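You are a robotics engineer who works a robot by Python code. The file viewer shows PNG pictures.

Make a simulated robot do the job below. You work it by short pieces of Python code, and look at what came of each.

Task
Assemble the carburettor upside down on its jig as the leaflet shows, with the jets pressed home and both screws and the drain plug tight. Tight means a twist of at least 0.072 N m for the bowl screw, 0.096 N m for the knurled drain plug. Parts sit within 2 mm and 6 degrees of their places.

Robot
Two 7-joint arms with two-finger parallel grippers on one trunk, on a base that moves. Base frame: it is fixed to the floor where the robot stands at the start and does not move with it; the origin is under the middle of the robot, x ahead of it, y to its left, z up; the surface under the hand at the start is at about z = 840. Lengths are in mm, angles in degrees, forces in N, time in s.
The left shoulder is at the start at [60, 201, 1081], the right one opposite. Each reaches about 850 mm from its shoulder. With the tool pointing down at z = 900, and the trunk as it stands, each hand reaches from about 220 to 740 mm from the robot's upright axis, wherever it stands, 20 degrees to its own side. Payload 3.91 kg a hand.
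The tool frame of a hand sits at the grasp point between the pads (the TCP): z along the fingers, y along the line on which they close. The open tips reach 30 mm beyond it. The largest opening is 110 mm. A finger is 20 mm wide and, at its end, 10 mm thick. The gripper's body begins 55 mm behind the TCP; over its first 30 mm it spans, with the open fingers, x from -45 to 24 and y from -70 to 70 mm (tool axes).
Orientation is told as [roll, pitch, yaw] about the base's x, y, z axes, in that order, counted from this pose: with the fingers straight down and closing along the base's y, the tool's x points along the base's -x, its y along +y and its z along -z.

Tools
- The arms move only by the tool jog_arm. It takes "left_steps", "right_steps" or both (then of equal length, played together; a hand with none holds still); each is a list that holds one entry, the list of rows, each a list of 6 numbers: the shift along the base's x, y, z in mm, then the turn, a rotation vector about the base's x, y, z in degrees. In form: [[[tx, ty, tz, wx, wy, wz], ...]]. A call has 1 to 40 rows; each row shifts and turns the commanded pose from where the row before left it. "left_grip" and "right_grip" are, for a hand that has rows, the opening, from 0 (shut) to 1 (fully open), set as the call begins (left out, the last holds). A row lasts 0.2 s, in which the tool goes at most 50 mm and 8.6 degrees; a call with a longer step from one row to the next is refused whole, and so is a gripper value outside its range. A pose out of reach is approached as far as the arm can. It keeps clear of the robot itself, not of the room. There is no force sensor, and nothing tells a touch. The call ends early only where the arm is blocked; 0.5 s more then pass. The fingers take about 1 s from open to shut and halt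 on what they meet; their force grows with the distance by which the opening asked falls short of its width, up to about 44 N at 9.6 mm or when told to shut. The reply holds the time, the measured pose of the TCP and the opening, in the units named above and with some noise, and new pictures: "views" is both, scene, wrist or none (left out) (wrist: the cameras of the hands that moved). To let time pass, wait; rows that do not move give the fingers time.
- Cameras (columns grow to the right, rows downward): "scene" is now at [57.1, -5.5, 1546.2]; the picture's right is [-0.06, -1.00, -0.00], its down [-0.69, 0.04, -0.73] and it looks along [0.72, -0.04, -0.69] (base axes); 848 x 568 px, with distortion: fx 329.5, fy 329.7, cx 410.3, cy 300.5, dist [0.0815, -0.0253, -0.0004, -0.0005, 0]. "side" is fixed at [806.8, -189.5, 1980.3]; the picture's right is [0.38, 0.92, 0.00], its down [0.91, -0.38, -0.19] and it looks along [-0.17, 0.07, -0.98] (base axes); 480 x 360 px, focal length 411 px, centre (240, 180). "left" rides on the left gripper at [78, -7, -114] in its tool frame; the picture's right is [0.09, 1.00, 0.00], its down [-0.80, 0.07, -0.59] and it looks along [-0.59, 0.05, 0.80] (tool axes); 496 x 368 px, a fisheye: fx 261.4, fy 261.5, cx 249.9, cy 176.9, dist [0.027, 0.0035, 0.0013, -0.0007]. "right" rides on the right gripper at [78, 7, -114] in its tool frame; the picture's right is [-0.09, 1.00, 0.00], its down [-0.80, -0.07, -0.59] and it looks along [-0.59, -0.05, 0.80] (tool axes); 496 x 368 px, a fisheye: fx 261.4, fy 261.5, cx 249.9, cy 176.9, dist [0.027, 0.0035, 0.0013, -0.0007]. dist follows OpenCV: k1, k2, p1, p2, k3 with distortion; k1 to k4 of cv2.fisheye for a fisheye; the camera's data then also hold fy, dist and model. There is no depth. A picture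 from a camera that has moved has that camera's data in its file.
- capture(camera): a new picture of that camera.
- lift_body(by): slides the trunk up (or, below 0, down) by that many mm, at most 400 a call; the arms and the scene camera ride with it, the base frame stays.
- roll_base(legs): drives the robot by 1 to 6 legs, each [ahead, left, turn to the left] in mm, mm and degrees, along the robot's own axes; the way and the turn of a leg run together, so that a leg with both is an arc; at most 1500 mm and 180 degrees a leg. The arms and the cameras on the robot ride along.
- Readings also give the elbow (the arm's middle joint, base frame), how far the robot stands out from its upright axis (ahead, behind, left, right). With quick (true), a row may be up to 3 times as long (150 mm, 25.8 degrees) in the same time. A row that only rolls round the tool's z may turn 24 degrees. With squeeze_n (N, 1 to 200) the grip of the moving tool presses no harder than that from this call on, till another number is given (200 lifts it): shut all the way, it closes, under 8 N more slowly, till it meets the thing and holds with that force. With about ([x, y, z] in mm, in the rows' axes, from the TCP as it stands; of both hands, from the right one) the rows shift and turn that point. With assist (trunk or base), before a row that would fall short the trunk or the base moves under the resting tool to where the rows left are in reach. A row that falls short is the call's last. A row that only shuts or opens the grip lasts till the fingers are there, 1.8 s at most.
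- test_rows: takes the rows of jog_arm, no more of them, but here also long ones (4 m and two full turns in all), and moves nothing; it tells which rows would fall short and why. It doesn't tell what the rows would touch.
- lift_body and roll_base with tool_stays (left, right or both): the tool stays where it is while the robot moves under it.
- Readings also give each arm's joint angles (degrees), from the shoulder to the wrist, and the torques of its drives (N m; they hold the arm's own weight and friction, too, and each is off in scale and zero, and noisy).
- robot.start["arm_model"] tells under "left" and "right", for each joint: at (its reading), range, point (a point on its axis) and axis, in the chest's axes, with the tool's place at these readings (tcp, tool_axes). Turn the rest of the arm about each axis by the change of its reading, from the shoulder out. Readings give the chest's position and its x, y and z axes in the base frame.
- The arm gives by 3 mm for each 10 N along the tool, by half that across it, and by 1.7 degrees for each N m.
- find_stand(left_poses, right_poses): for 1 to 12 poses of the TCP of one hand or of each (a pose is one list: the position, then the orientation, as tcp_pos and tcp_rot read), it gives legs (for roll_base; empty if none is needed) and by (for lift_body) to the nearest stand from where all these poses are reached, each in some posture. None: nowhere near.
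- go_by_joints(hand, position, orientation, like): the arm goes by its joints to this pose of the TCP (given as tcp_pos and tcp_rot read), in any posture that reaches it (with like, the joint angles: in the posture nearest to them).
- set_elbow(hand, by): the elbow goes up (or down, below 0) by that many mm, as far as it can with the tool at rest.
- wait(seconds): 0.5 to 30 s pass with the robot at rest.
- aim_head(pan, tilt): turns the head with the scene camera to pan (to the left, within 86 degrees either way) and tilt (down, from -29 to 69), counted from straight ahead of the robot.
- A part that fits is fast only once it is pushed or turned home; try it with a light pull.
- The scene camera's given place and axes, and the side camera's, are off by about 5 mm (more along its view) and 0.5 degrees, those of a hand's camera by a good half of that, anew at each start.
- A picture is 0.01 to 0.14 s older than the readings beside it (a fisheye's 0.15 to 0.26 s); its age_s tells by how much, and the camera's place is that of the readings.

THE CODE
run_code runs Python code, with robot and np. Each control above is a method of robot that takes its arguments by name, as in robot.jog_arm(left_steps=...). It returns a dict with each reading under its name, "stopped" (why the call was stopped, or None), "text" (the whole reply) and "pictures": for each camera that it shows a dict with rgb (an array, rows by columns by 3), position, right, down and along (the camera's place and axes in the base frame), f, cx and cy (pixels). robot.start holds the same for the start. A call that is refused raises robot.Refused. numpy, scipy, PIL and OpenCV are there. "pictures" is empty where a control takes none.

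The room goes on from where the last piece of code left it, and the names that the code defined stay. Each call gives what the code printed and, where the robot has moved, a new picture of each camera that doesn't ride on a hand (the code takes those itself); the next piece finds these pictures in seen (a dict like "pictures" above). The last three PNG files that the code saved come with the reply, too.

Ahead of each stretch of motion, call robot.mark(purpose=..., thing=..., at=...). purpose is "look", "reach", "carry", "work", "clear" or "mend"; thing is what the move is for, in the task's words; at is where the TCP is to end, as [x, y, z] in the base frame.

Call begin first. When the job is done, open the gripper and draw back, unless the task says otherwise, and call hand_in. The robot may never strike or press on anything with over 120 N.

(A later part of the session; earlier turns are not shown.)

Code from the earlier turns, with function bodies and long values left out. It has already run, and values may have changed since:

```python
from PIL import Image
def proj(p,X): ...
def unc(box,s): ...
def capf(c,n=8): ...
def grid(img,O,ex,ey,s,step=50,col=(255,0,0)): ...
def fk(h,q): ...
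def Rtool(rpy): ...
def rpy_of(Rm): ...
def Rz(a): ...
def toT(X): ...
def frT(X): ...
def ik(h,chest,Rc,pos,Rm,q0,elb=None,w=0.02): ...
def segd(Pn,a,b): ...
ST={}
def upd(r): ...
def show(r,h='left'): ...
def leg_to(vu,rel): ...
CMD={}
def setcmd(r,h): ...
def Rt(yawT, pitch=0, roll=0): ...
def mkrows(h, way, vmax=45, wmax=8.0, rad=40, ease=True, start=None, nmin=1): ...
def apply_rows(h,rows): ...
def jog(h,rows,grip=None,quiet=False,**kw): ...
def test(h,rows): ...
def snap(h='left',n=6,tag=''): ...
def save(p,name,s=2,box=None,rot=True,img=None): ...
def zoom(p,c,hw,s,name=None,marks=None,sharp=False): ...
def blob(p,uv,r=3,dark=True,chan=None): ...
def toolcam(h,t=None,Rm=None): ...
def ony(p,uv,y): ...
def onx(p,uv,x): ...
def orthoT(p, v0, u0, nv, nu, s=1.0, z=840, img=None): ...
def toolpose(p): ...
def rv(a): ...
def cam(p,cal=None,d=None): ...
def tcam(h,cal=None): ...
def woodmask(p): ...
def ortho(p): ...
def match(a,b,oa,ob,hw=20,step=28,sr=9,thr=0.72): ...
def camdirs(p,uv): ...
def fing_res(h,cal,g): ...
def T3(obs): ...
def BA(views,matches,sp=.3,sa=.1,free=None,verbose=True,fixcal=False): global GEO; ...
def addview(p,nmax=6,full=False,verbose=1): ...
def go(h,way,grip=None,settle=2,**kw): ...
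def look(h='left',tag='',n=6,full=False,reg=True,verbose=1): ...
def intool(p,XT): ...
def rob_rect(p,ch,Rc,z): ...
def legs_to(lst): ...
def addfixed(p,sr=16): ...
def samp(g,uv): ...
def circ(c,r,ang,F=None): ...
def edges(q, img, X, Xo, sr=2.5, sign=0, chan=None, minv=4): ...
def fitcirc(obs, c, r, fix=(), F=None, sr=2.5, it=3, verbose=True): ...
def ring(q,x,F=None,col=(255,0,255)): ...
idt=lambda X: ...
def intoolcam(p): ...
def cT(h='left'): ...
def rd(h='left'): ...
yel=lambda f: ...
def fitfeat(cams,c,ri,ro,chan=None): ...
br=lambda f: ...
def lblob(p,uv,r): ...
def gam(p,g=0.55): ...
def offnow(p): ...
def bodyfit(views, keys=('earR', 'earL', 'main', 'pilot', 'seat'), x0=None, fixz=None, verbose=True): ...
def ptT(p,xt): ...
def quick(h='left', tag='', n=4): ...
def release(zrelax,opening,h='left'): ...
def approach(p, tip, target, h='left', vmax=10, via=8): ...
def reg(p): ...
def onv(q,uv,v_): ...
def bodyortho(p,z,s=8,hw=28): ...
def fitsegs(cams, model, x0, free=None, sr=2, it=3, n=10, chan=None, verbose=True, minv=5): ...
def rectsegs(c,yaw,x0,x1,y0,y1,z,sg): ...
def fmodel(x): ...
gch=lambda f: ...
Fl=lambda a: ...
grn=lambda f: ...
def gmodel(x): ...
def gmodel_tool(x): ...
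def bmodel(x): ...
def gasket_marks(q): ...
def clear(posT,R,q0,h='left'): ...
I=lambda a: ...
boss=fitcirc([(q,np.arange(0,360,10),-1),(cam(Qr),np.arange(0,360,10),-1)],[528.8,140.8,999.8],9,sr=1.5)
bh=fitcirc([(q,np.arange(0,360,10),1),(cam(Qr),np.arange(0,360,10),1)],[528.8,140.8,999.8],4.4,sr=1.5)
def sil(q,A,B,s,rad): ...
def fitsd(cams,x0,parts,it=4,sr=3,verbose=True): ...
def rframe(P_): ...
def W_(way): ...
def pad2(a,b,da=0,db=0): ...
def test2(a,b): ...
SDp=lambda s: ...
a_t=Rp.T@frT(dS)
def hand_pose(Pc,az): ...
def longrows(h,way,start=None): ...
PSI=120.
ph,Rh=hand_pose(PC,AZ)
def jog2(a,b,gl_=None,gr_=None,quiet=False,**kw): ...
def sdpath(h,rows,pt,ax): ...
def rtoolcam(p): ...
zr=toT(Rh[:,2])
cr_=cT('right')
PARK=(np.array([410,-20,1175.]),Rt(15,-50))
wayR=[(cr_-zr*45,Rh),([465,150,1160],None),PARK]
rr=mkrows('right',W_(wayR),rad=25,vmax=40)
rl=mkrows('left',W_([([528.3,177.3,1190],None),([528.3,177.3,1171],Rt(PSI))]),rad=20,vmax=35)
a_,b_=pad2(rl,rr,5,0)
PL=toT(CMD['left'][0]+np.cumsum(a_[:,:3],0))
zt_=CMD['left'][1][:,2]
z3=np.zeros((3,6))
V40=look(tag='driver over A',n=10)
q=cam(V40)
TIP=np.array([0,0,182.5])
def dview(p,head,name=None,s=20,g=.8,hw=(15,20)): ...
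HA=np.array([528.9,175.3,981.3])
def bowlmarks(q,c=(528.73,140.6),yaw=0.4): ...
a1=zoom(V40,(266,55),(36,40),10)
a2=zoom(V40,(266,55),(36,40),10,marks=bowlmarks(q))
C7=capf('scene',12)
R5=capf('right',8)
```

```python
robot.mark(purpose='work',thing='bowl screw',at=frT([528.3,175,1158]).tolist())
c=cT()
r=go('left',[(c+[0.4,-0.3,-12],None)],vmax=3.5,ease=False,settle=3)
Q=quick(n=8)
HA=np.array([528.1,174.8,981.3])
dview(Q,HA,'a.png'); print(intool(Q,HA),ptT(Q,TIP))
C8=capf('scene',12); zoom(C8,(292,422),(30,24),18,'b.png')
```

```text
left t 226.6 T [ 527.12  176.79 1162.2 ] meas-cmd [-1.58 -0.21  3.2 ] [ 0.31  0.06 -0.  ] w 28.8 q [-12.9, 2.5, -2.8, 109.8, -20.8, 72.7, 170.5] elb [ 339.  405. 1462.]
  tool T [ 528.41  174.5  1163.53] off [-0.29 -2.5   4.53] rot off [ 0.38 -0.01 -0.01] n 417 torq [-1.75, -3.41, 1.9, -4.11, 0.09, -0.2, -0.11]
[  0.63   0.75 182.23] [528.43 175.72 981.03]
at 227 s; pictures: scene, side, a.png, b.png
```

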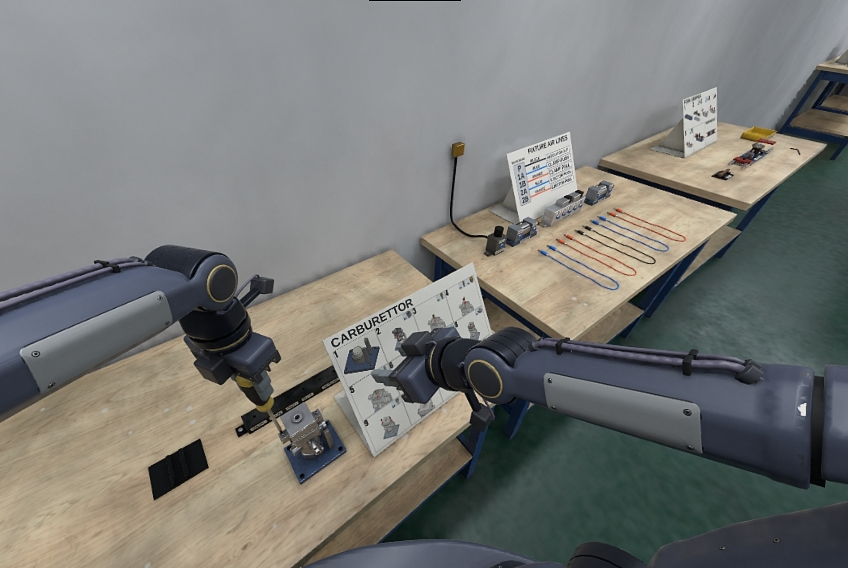

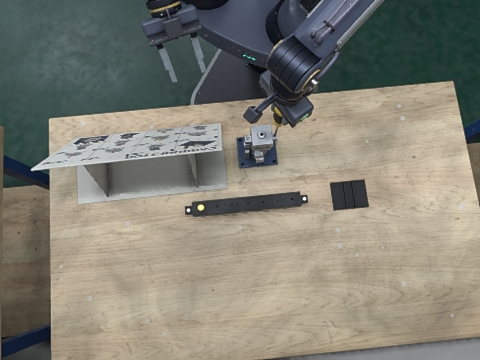

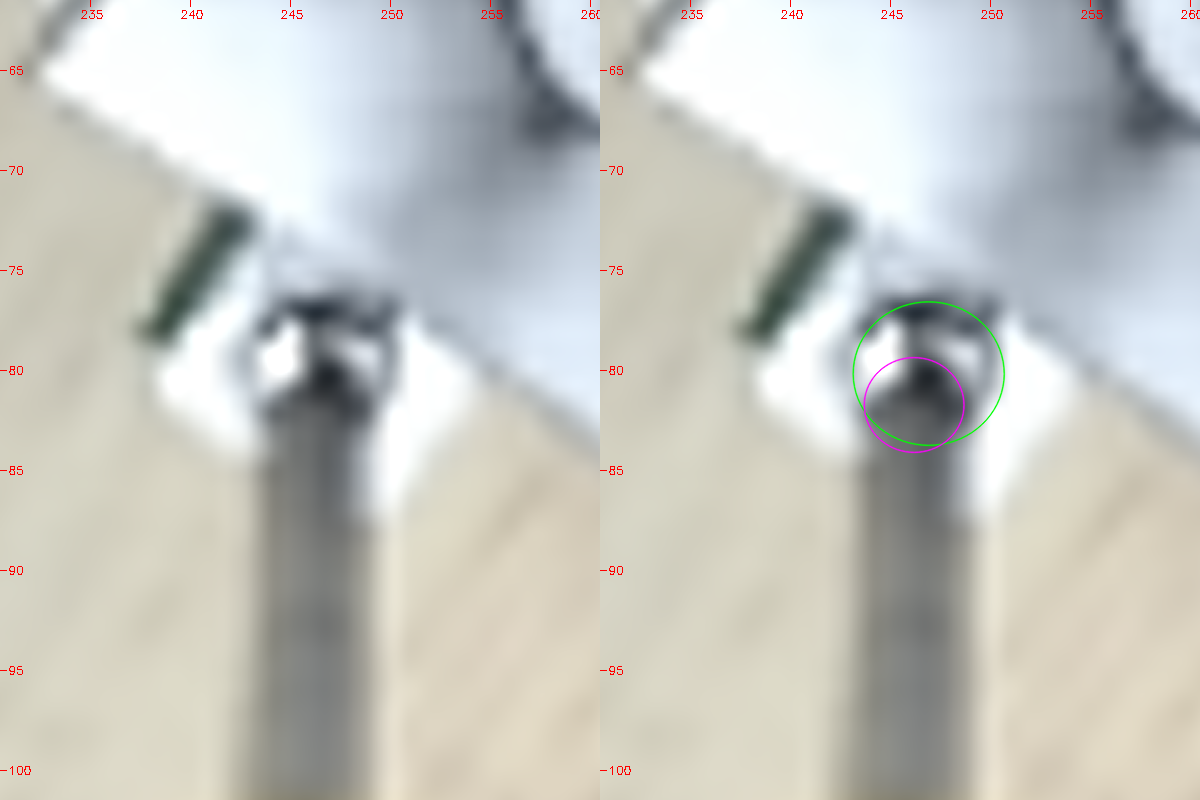

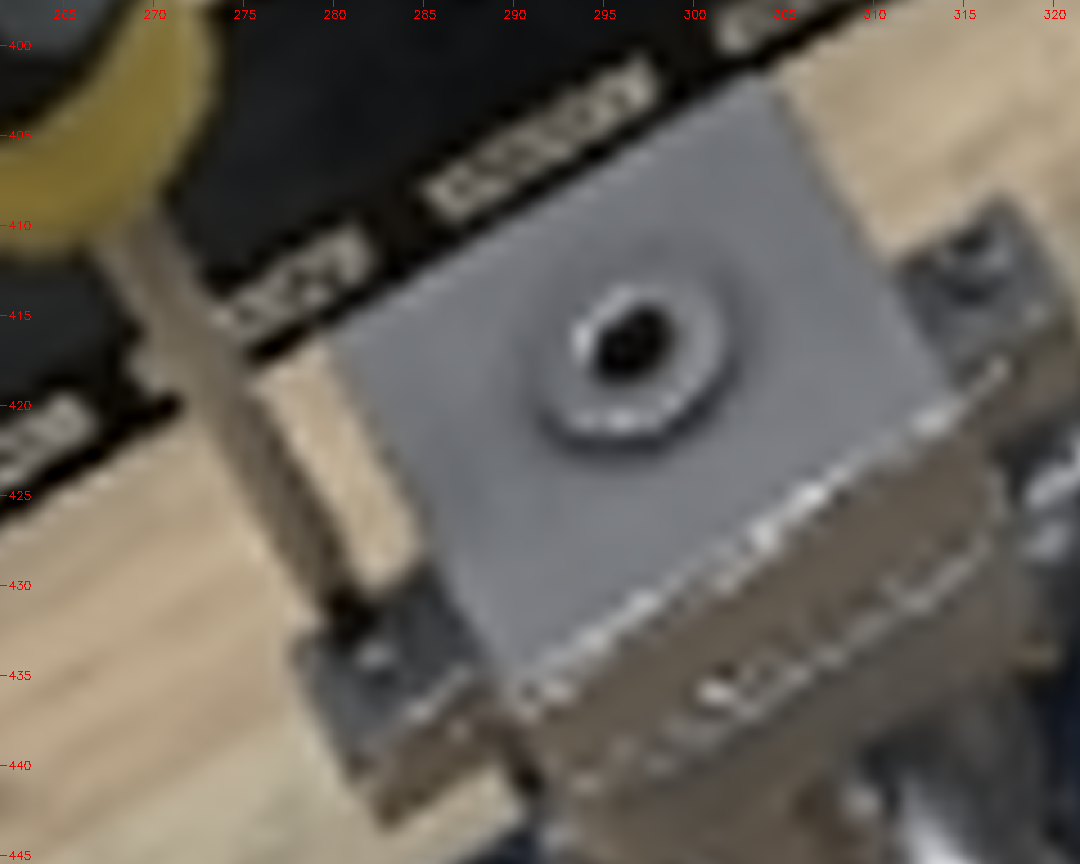

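```python
PSIc=PSI
TQ=[]
def roll(deg,dz=0,dxy=(0,0),step=20,settle=2,quiet=True,**kw):
    global PSIc
    n=int(np.ceil(abs(deg)/step-1e-6)) or 1
    zt_=CMD['left'][1][:,2]
    row=np.r_[frT([dxy[0],dxy[1],dz])/n,zt_*deg/n]
    r=jog('left',np.vstack([np.tile(row,(n,1)),np.zeros((settle,6))]),quiet=True,**kw); PSIc-=deg
    TQ.append((PSIc,r['left_joint angles'][6],r['left_joint torques'][6],r['left_tcp_pos'][2],cT()[2]))
    print('psi %.0f q7 %.1f tq %s zread-cmd %.1f cmd %s w %.1f t %.1f'%(PSIc,r['left_joint angles'][6],r['left_joint torques'],r['left_tcp_pos'][2]-cT()[2],cT(),r['left_gripper_width'],r['t']))
    return r
r=roll(90,step=15)
Q=quick(n=8)
dview(Q,HA+[0,1,0],'a.png'); print(intool(Q,HA+[0,1,0]),ptT(Q,TIP))
```

```text
psi 30 q7 80.4 tq [-1.83, -3.52, 2.15, -4.95, 0.01, -0.1, -0.14] zread-cmd 3.2 cmd [ 528.7  177.  1159. ] w 28.8 t 228.3
  tool T [ 527.41  175.97 1161.65] off [-1.29 -1.03  2.65] rot off [-0.05 -0.32  1.59] n 112 torq [-1.83, -3.52, 2.15, -4.95, 0.01, -0.1, -0.14]
[  0.29   0.14 180.35] [528.43 175.84 979.16]
at 228 s; pictures: scene, side, a.png
```

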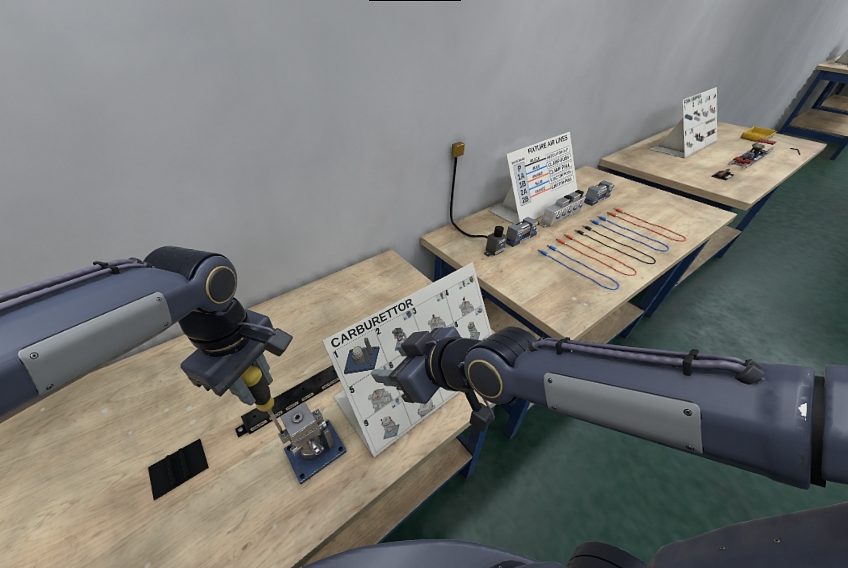

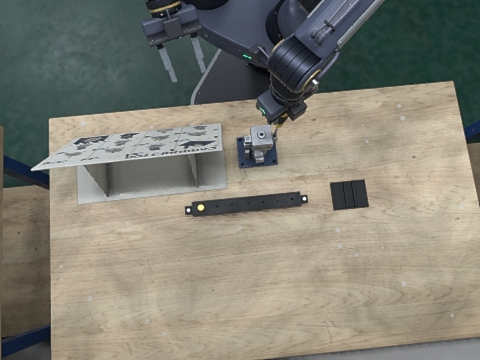

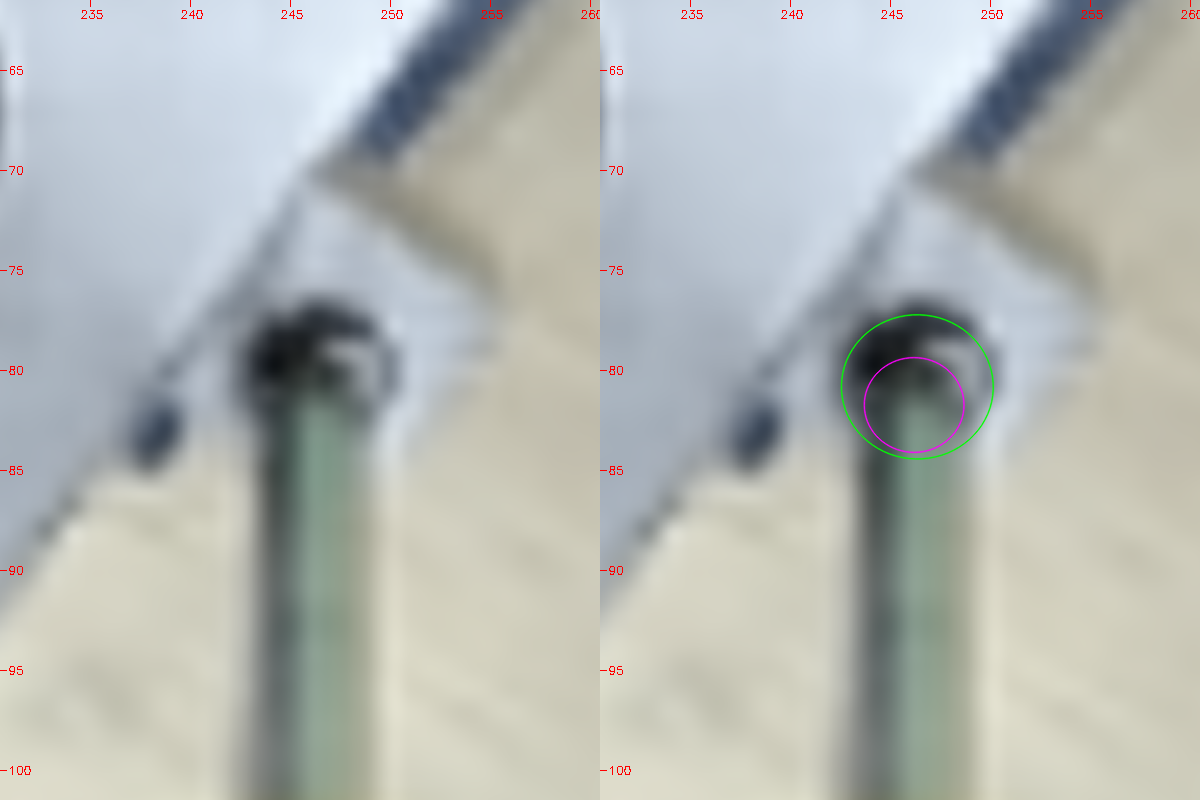

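```python
r=roll(120,dz=-1.2,step=20,settle=3)
Q=quick(n=8)
dview(Q,HA+[0,1,0],'a.png'); print(intool(Q,HA+[0,1,0]),ptT(Q,TIP))
```

```text
psi -90 q7 -39.5 tq [-1.91, -3.68, 1.95, -3.98, -0.03, -0.12, -0.07] zread-cmd 4.1 cmd [ 528.7  177.  1157.8] w 28.8 t 230.2
  tool T [ 529.54  176.93 1161.59] off [ 0.84 -0.07  3.79] rot off [-0.52  0.24  0.33] n 356 torq [-1.91, -3.68, 1.95, -3.98, -0.03, -0.12, -0.07]
[  0.53  -0.7  180.3 ] [528.79 175.25 979.1 ]
at 230 s; pictures: scene, side, a.png
```

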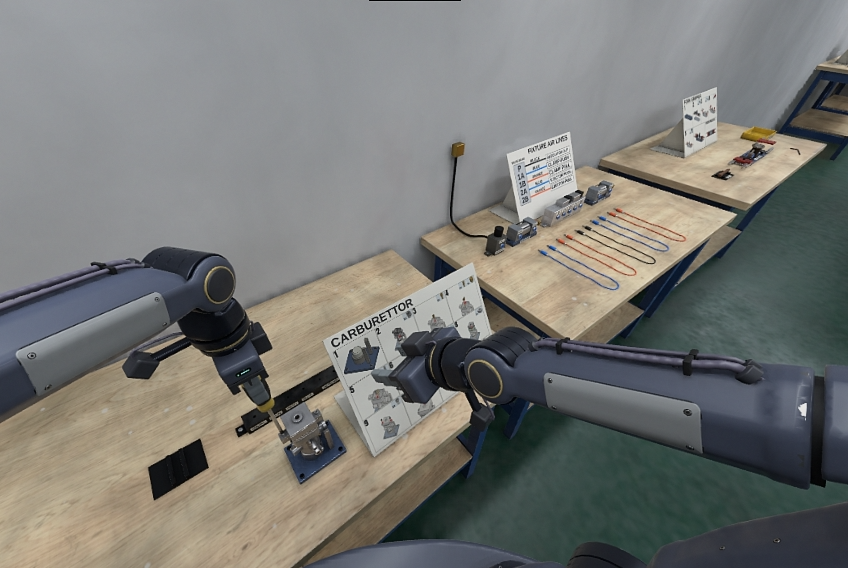

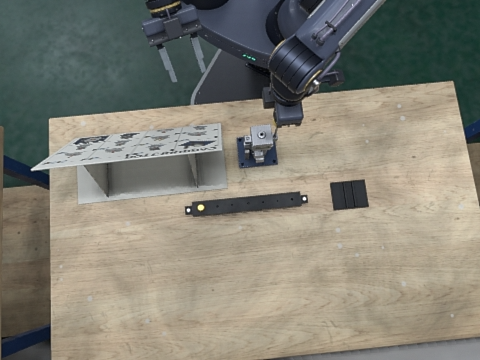

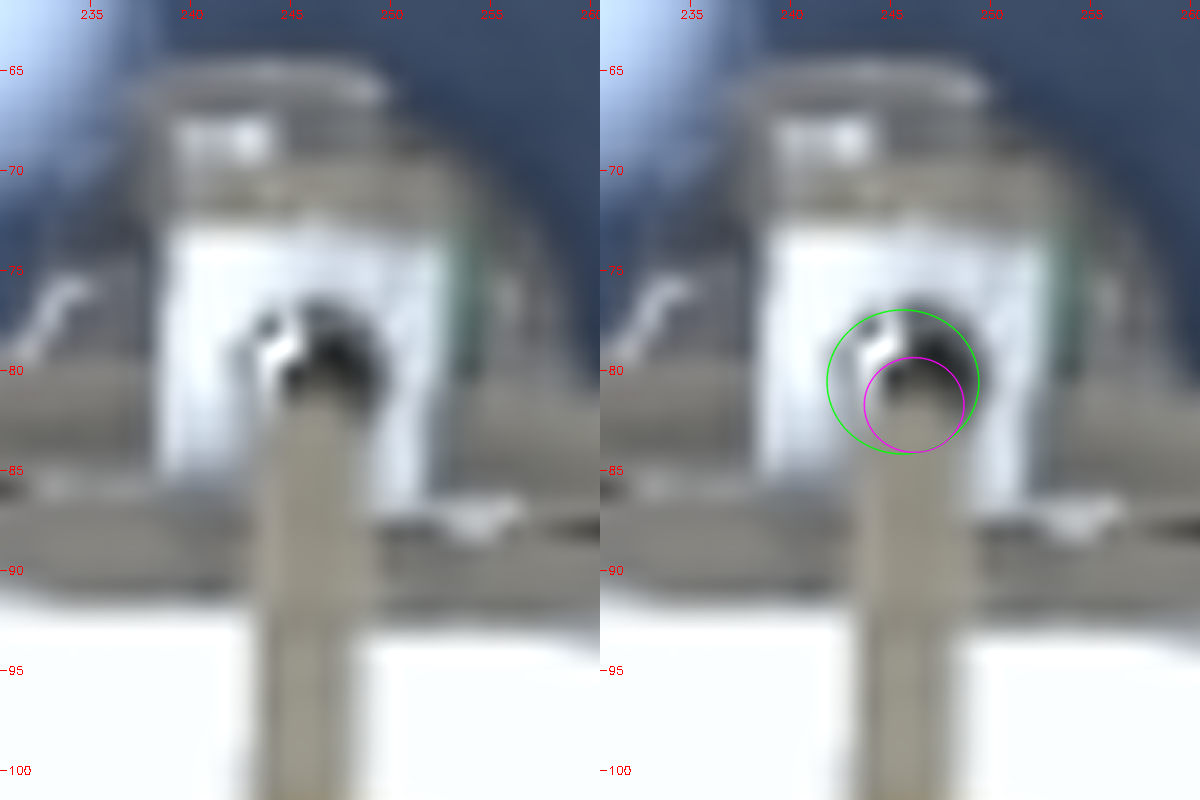

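```python
r=roll(120,dz=-0.3,step=20,settle=3)
Q=quick(n=8)
dview(Q,HA+[0,1,0],'a.png'); print(intool(Q,HA+[0,1,0]),ptT(Q,TIP))
C9=capf('scene',12); zoom(C9,(292,422),(30,24),18,'b.png')
print(robot.capture(camera='left').keys())
```

```text
psi -210 q7 -159.4 tq [-1.7, -3.2, 1.81, -3.48, -0.01, -0.35, -0.11] zread-cmd 4.4 cmd [ 528.7  177.  1157.5] w 28.8 t 232.1
  tool T [ 529.14  175.21 1162.21] off [ 0.44 -1.79  4.71] rot off [ 0.19  0.21 -0.  ] n 290 torq [-1.7, -3.2, 1.81, -3.48, -0.01, -0.35, -0.11]
[ -0.32   0.21 180.92] [528.47 175.83 979.72]
dict_keys(['stopped', 'text', 'taken', 'pictures'])
at 232 s; pictures: scene, side, a.png, b.png
```

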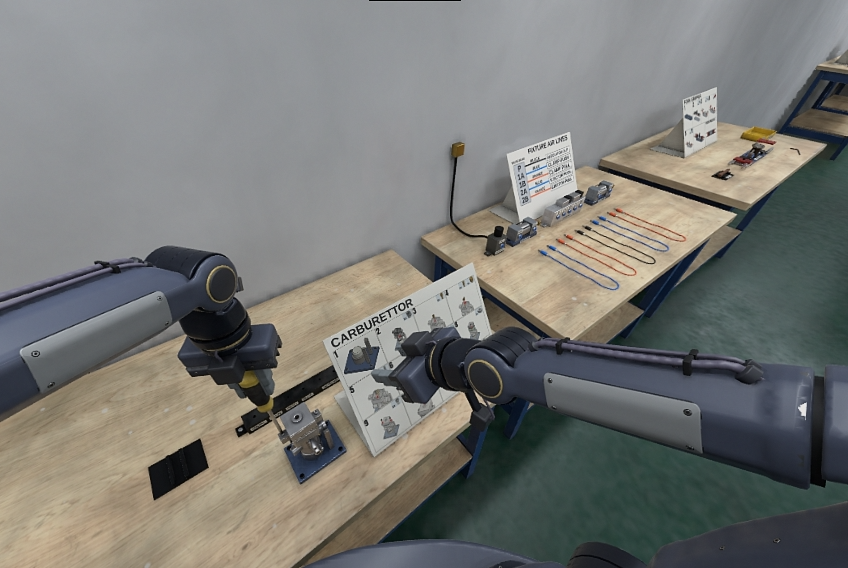

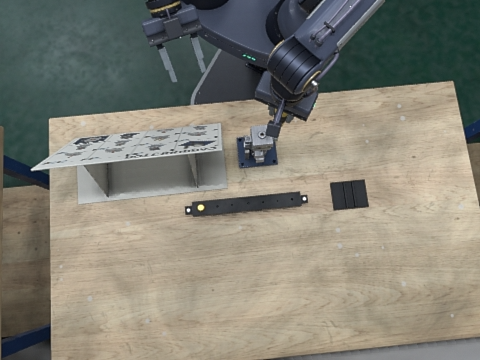

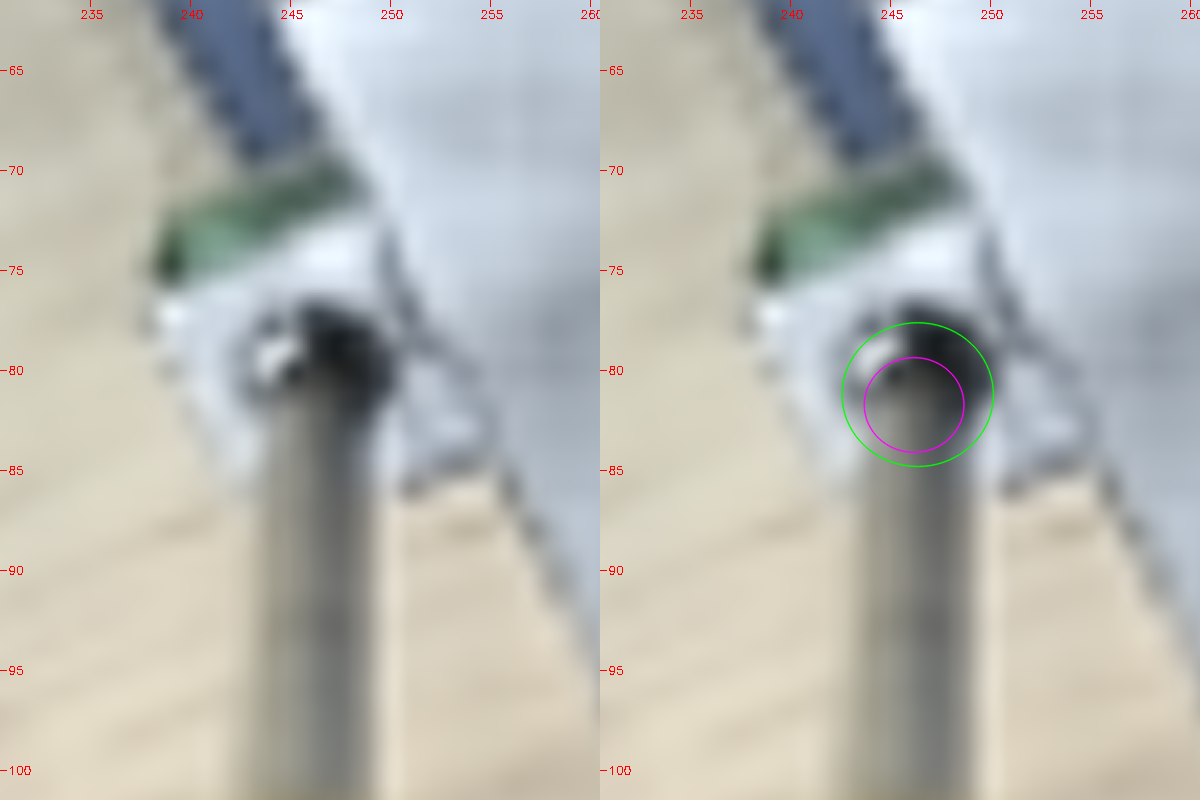

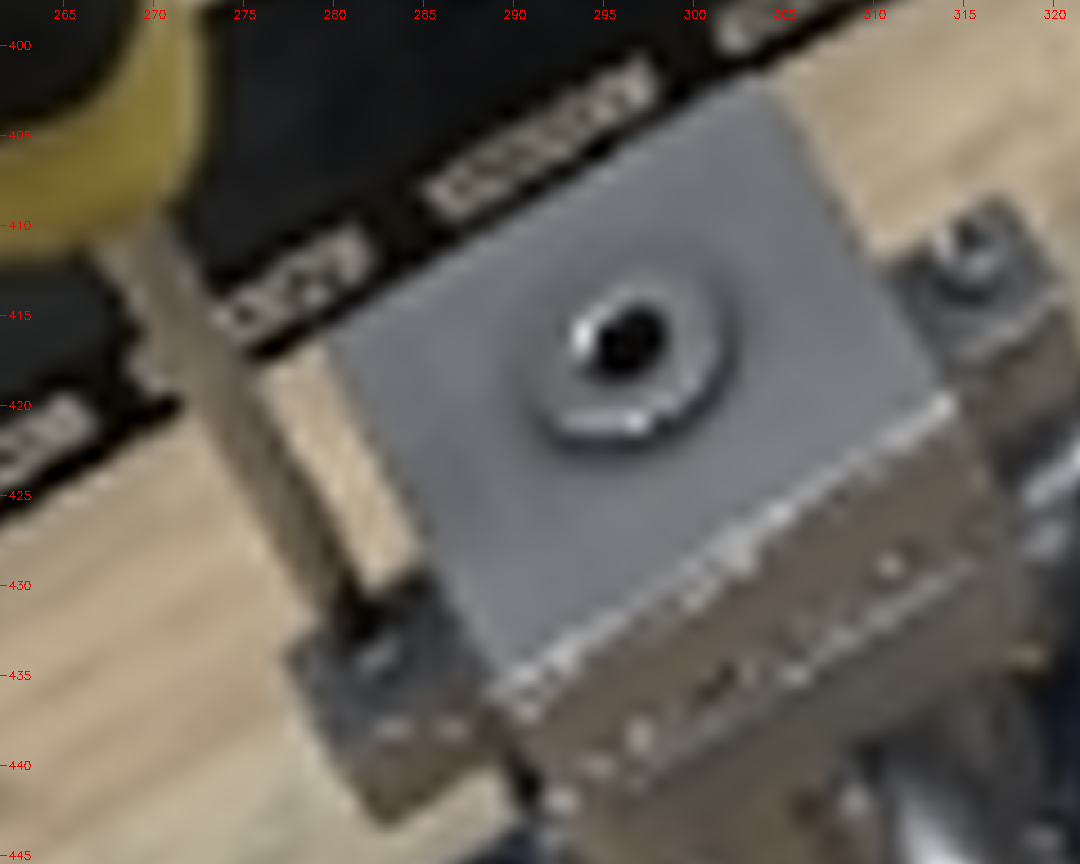

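```python
def rrows(deg,dz=0,dxy=(0,0),step=22.5):
    n=int(np.ceil(abs(deg)/step-1e-6)) or 1
    return np.tile(np.r_[frT([dxy[0],dxy[1],dz])/n,CMD['left'][1][:,2]*deg/n],(n,1))
def zrows(dz,n=1,dxy=(0,0)): return np.tile(np.r_[frT([dxy[0],dxy[1],dz])/n,0,0,0],(n,1))
def play(*parts,**kw):
    global PSIc
    rows=np.vstack(parts); zt_=CMD['left'][1][:,2]; PSIc-=float((rows[:,3:]@zt_).sum())
    r=jog('left',rows,quiet=True,**kw)
    TQ.append((PSIc,r['left_joint angles'][6],r['left_joint torques'][6],r['left_tcp_pos'][2],cT()[2]))
    print('psi %.0f q7 %.1f tq %s zread %.1f cmd %s w %.1f t %.1f'%(PSIc,r['left_joint angles'][6],r['left_joint torques'],r['left_tcp_pos'][2],cT(),r['left_gripper_width'],r['t']))
    return r
Z=lambda n:np.zeros((n,6))
r=play(zrows(9,2),rrows(-270,dxy=(0.8,0)),Z(3))
Q=quick(n=8)
dview(Q,HA,'a.png'); print(intool(Q,HA),ptT(Q,TIP))
print(fitcirc([(cam(Q),np.arange(0,360,10),1)],bh[:3],bh[3],fix='z',sr=2))
```

```text
psi 60 q7 110.4 tq [-2.46, -4.65, 2.55, -6.39, 0.07, 0.04, -0.15] zread 1166.6 cmd [ 529.5  177.  1166.5] w 28.8 t 235.6
  tool T [ 529.22  176.28 1167.18] off [-0.28 -0.72  0.68] rot off [-0.02 -0.15  0.14] n 363 torq [-2.46, -4.65, 2.55, -6.39, 0.07, 0.04, -0.15]
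[  2.01   0.7  185.88] [529.7  176.2  984.68]
circle [ 527.8   140.55 1002.13    4.8 ] n [36] medres 0.09
[ 527.8   140.55 1002.13    4.8 ]
at 236 s; pictures: scene, side, a.png
```

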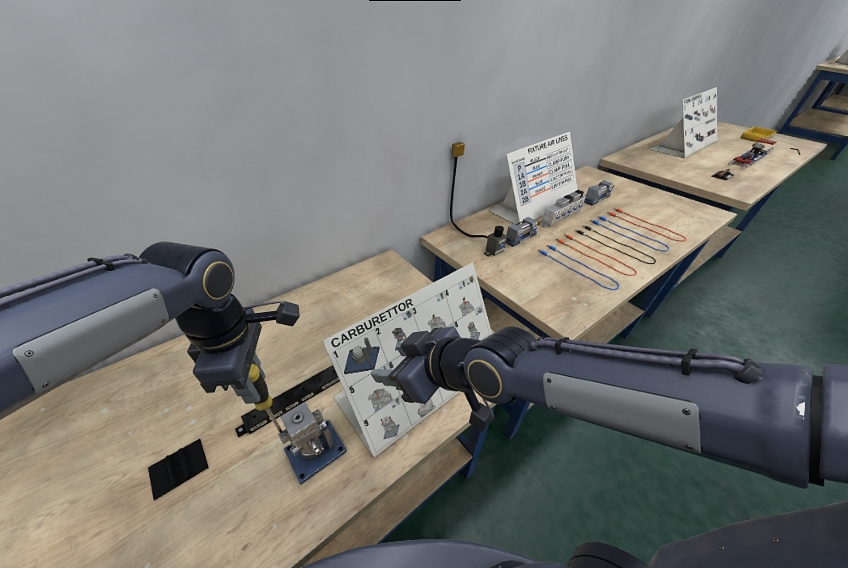

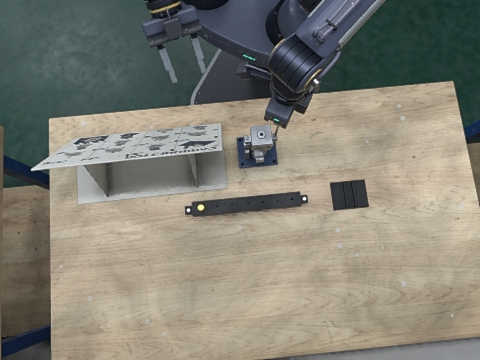

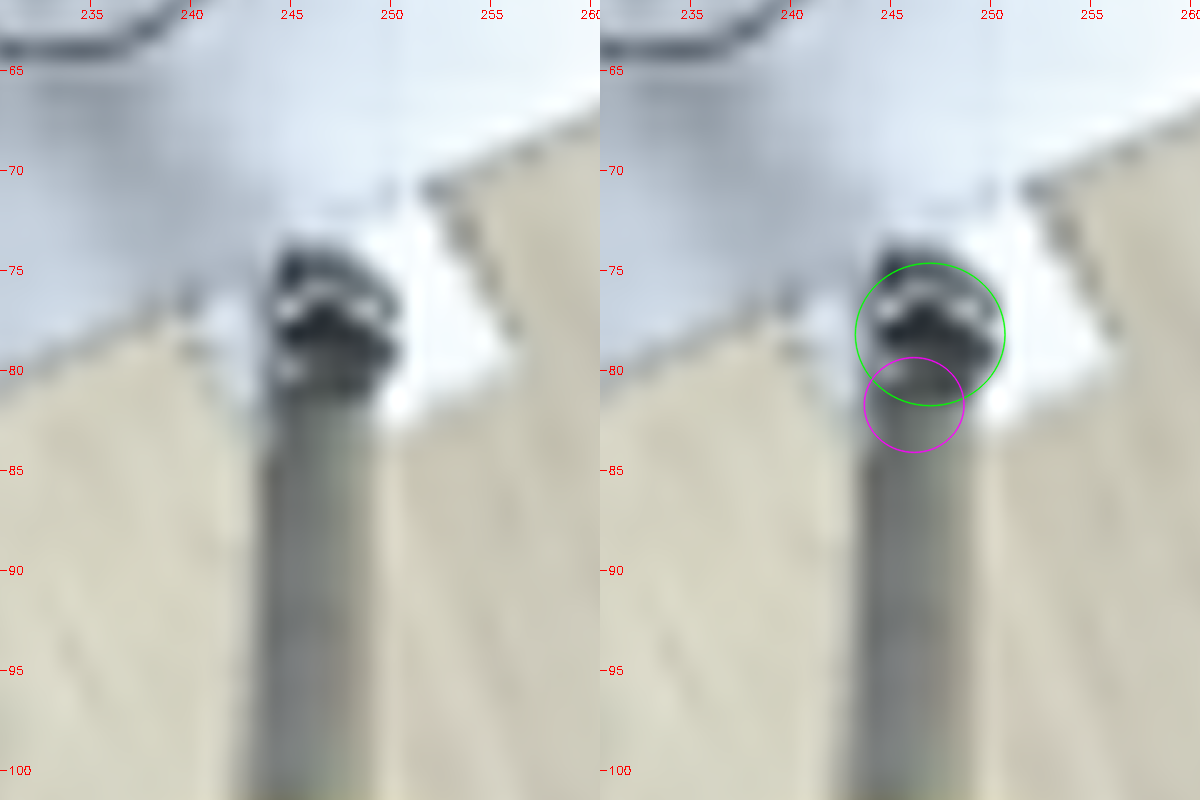

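```python
r=play(zrows(-2,1,(-1.5,-1.0)),zrows(-6.5,2),rrows(90,dz=-.3,step=18),Z(3))
Q=quick(n=8); im1=dview(Q,HA+[0,1,0]); print(intool(Q,HA+[0,1,0]),ptT(Q,TIP))
Image.fromarray(im1).save('a.png')
```

```text
psi -30 q7 20.7 tq [-1.71, -2.98, 1.76, -3.34, 0.05, 0.01, -0.1] zread 1160.7 cmd [ 528.   176.  1157.7] w 28.8 t 237.9
  tool T [ 528.24  176.39 1162.15] off [0.24 0.39 4.45] rot off [-0.27 -0.13  0.12] n 353 torq [-1.71, -2.98, 1.76, -3.34, 0.05, 0.01, -0.1]
[  0.62  -0.05 180.85] [528.66 175.53 979.65]
at 238 s; pictures: scene, side, a.png
```

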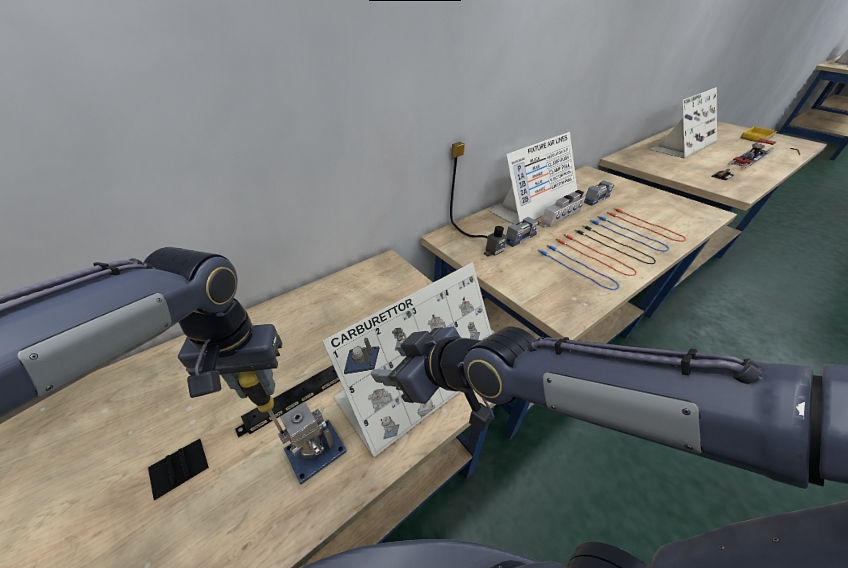

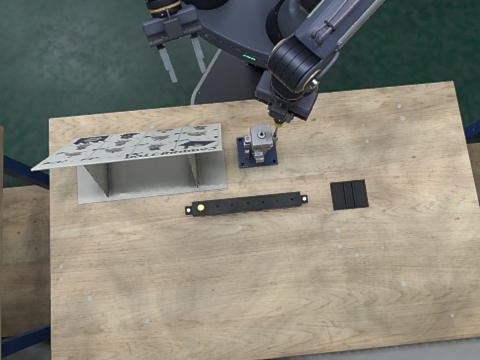

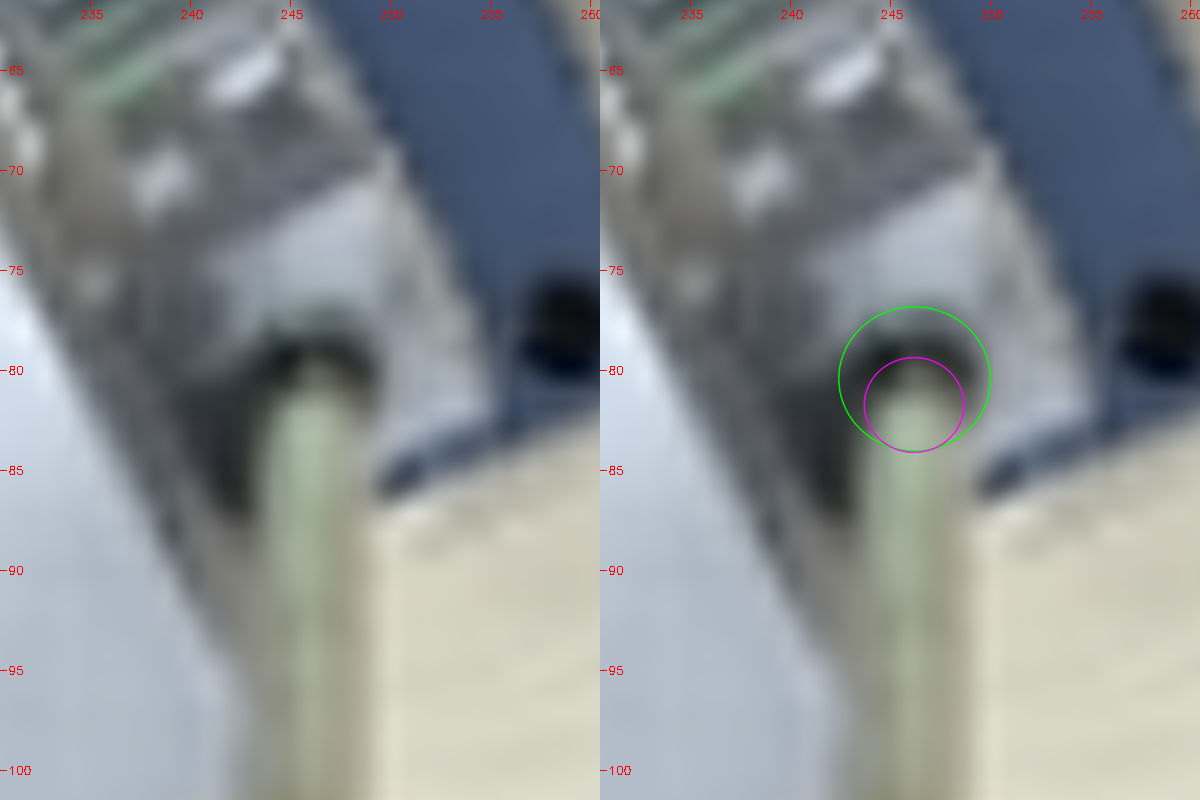

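```python
r=play(rrows(180,dz=-.3),Z(3))
Q=quick(n=8); im1=dview(Q,HA+[0,1,0]); print(intool(Q,HA+[0,1,0]),ptT(Q,TIP))
Image.fromarray(im1).save('a.png')
C10=capf('scene',12)
Image.fromarray(np.hstack([zoom(p,(277,422),(16,24),18) for p in (C8,C9,C10)])).save('b.png')
```

```text
psi -210 q7 -159.1 tq [-1.93, -4.19, 2.06, -4.1, -0.01, -0.28, -0.1] zread 1160.3 cmd [ 528.   176.  1157.4] w 28.8 t 240.2
  tool T [ 528.87  174.4  1161.8 ] off [ 0.87 -1.6   4.4 ] rot off [ 0.22  0.2  -0.02] n 289 torq [-1.93, -4.19, 2.06, -4.1, -0.01, -0.28, -0.1]
[ -0.47  -0.56 180.5 ] [528.22 175.09 979.3 ]
at 240 s; pictures: scene, side, a.png, b.png
```

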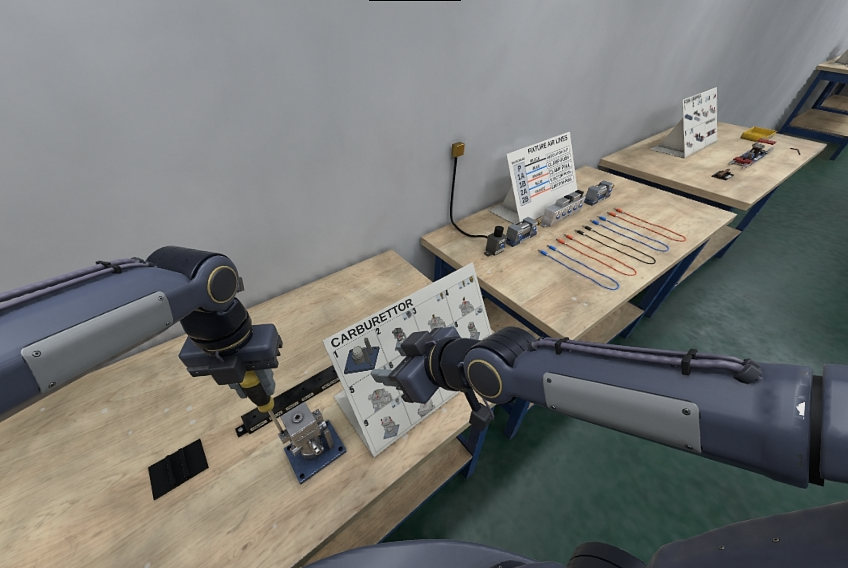

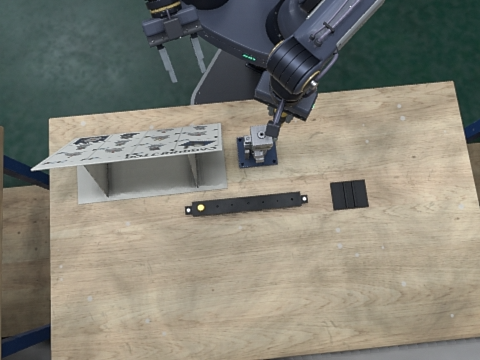

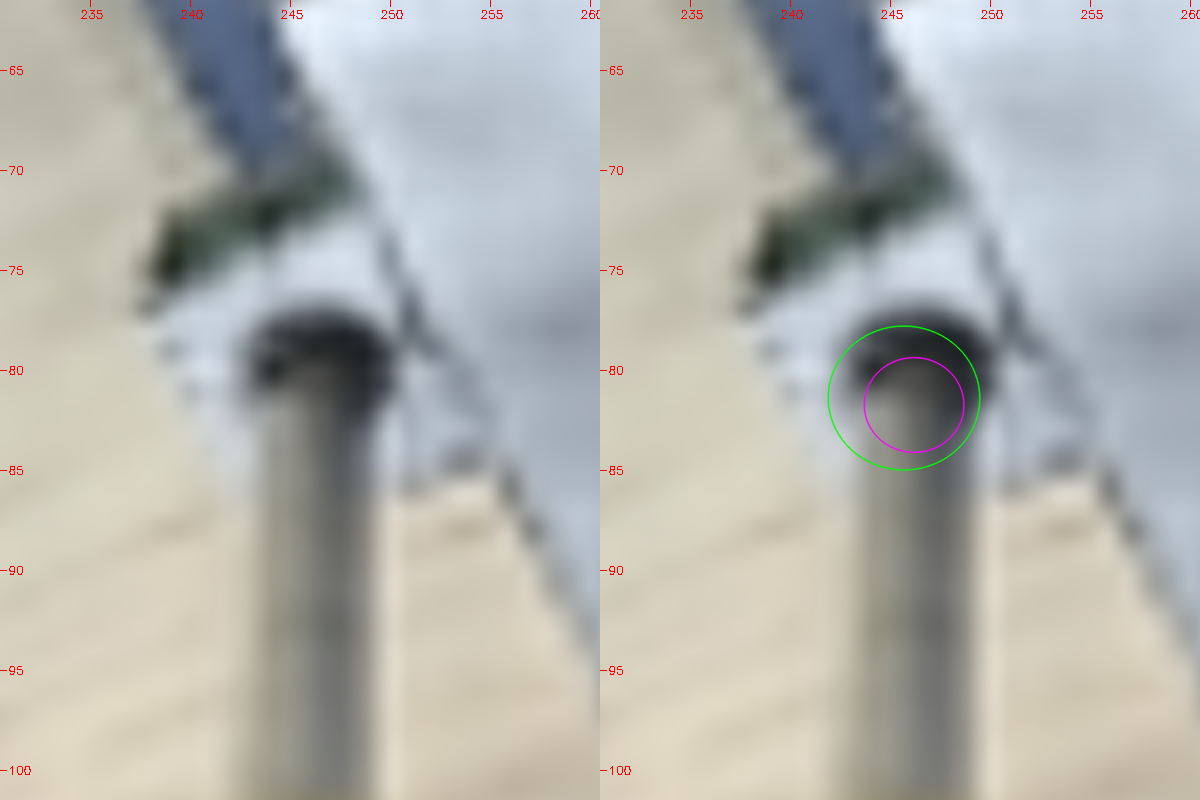

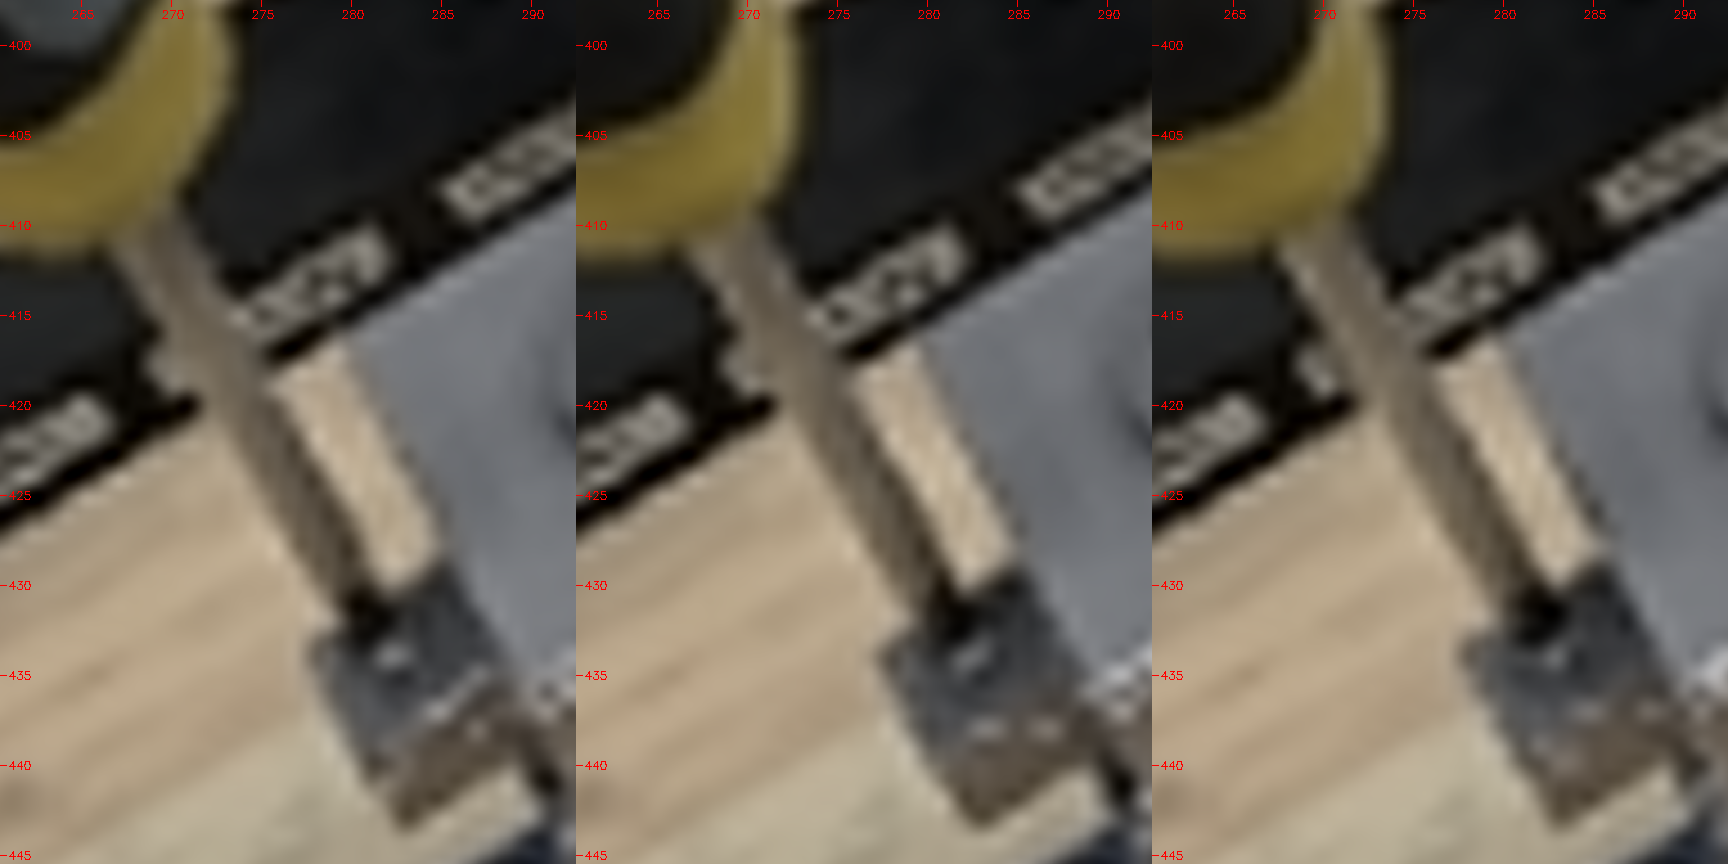

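```python
HIST=[]
def headpos(p,side):
    b=fitcirc([(cam(p),np.arange(0,360,10),1)],[528.2,140.6,1002.13],4.8,fix='z',sr=2.5,verbose=False)
    return np.array([b[0]-side*0.2,b[1]+side*34.55])
def state(tag,n=6):
    import io,contextlib
    with contextlib.redirect_stdout(io.StringIO()): Q=quick(n=n)
    t,Rw=cam(Q)['T']; tp=ptT(Q,TIP); hp=headpos(Q,SIDE)
    print('   %s: tcp z %.2f off z %.2f tip %s head %s'%(tag,toT(t)[2],toT(t)[2]-cT()[2],tp,hp))
    HIST.append((tag,PSIc,toT(t)[2],cT()[2],tp,hp)); return Q,tp,hp
def rewind(lift=8.5,deg=270):
    z0=cT()[2]
    play(zrows(lift,2),rrows(-deg),Z(2))
    Q,tp,hp=state('lifted'); d=np.clip(hp-tp[:2],-2.5,2.5)
    return z0,d,Q
def enter(z,d): return np.vstack([zrows(-2,1,d),zrows(z-cT()[2]+2,2)])
SIDE=1; ims=[]
for k in range(2):
    z0,d,Ql=rewind(); ims.append(zoom(gam(Ql,.8),(246,80),(12,12),16))
    play(enter(z0,d),rrows(270,dz=-.6),Z(3))
    Q,tp,hp=state('end'); ims.append(zoom(gam(Q,.8),(246,80),(12,12),16))
    if ST['left_joint torques'][6]<-0.2 or ST['left_joint torques'][6]>-0.02: break
Image.fromarray(np.hstack(ims)).save('a.png')
```

```text
psi 60 q7 110.8 tq [-2.68, -5.41, 2.67, -5.89, 0.06, -0.1, -0.15] zread 1166.0 cmd [ 528.   176.  1165.9] w 28.8 t 243.5
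   lifted: tcp z 1166.27 off z 0.37 tip [527.97 174.95 983.77] head [527.62 174.85]
psi -210 q7 -158.6 tq [-1.7, -3.21, 1.83, -3.72, -0.01, -0.28, -0.11] zread 1160.9 cmd [ 527.64  175.9  1156.8 ] w 28.8 t 247.2
   end: tcp z 1161.08 off z 4.28 tip [528.1  175.29 978.59] head [528.08 175.25]
psi 60 q7 111.0 tq [-2.94, -5.04, 2.87, -5.9, 0.07, 0.07, -0.12] zread 1166.0 cmd [ 527.64  175.9  1165.3 ] w 28.8 t 250.6
   lifted: tcp z 1165.49 off z 0.19 tip [526.24 174.9  983.  ] head [527.5  174.94]
psi -210 q7 -158.8 tq [-1.79, -3.68, 1.78, -3.5, 0.0, -0.32, -0.1] zread 1159.1 cmd [ 528.9   175.94 1156.2 ] w 28.8 t 254.2
   end: tcp z 1160.53 off z 4.33 tip [527.94 175.58 978.03] head [528.12 175.33]
at 254 s; pictures: scene, side, a.png
```

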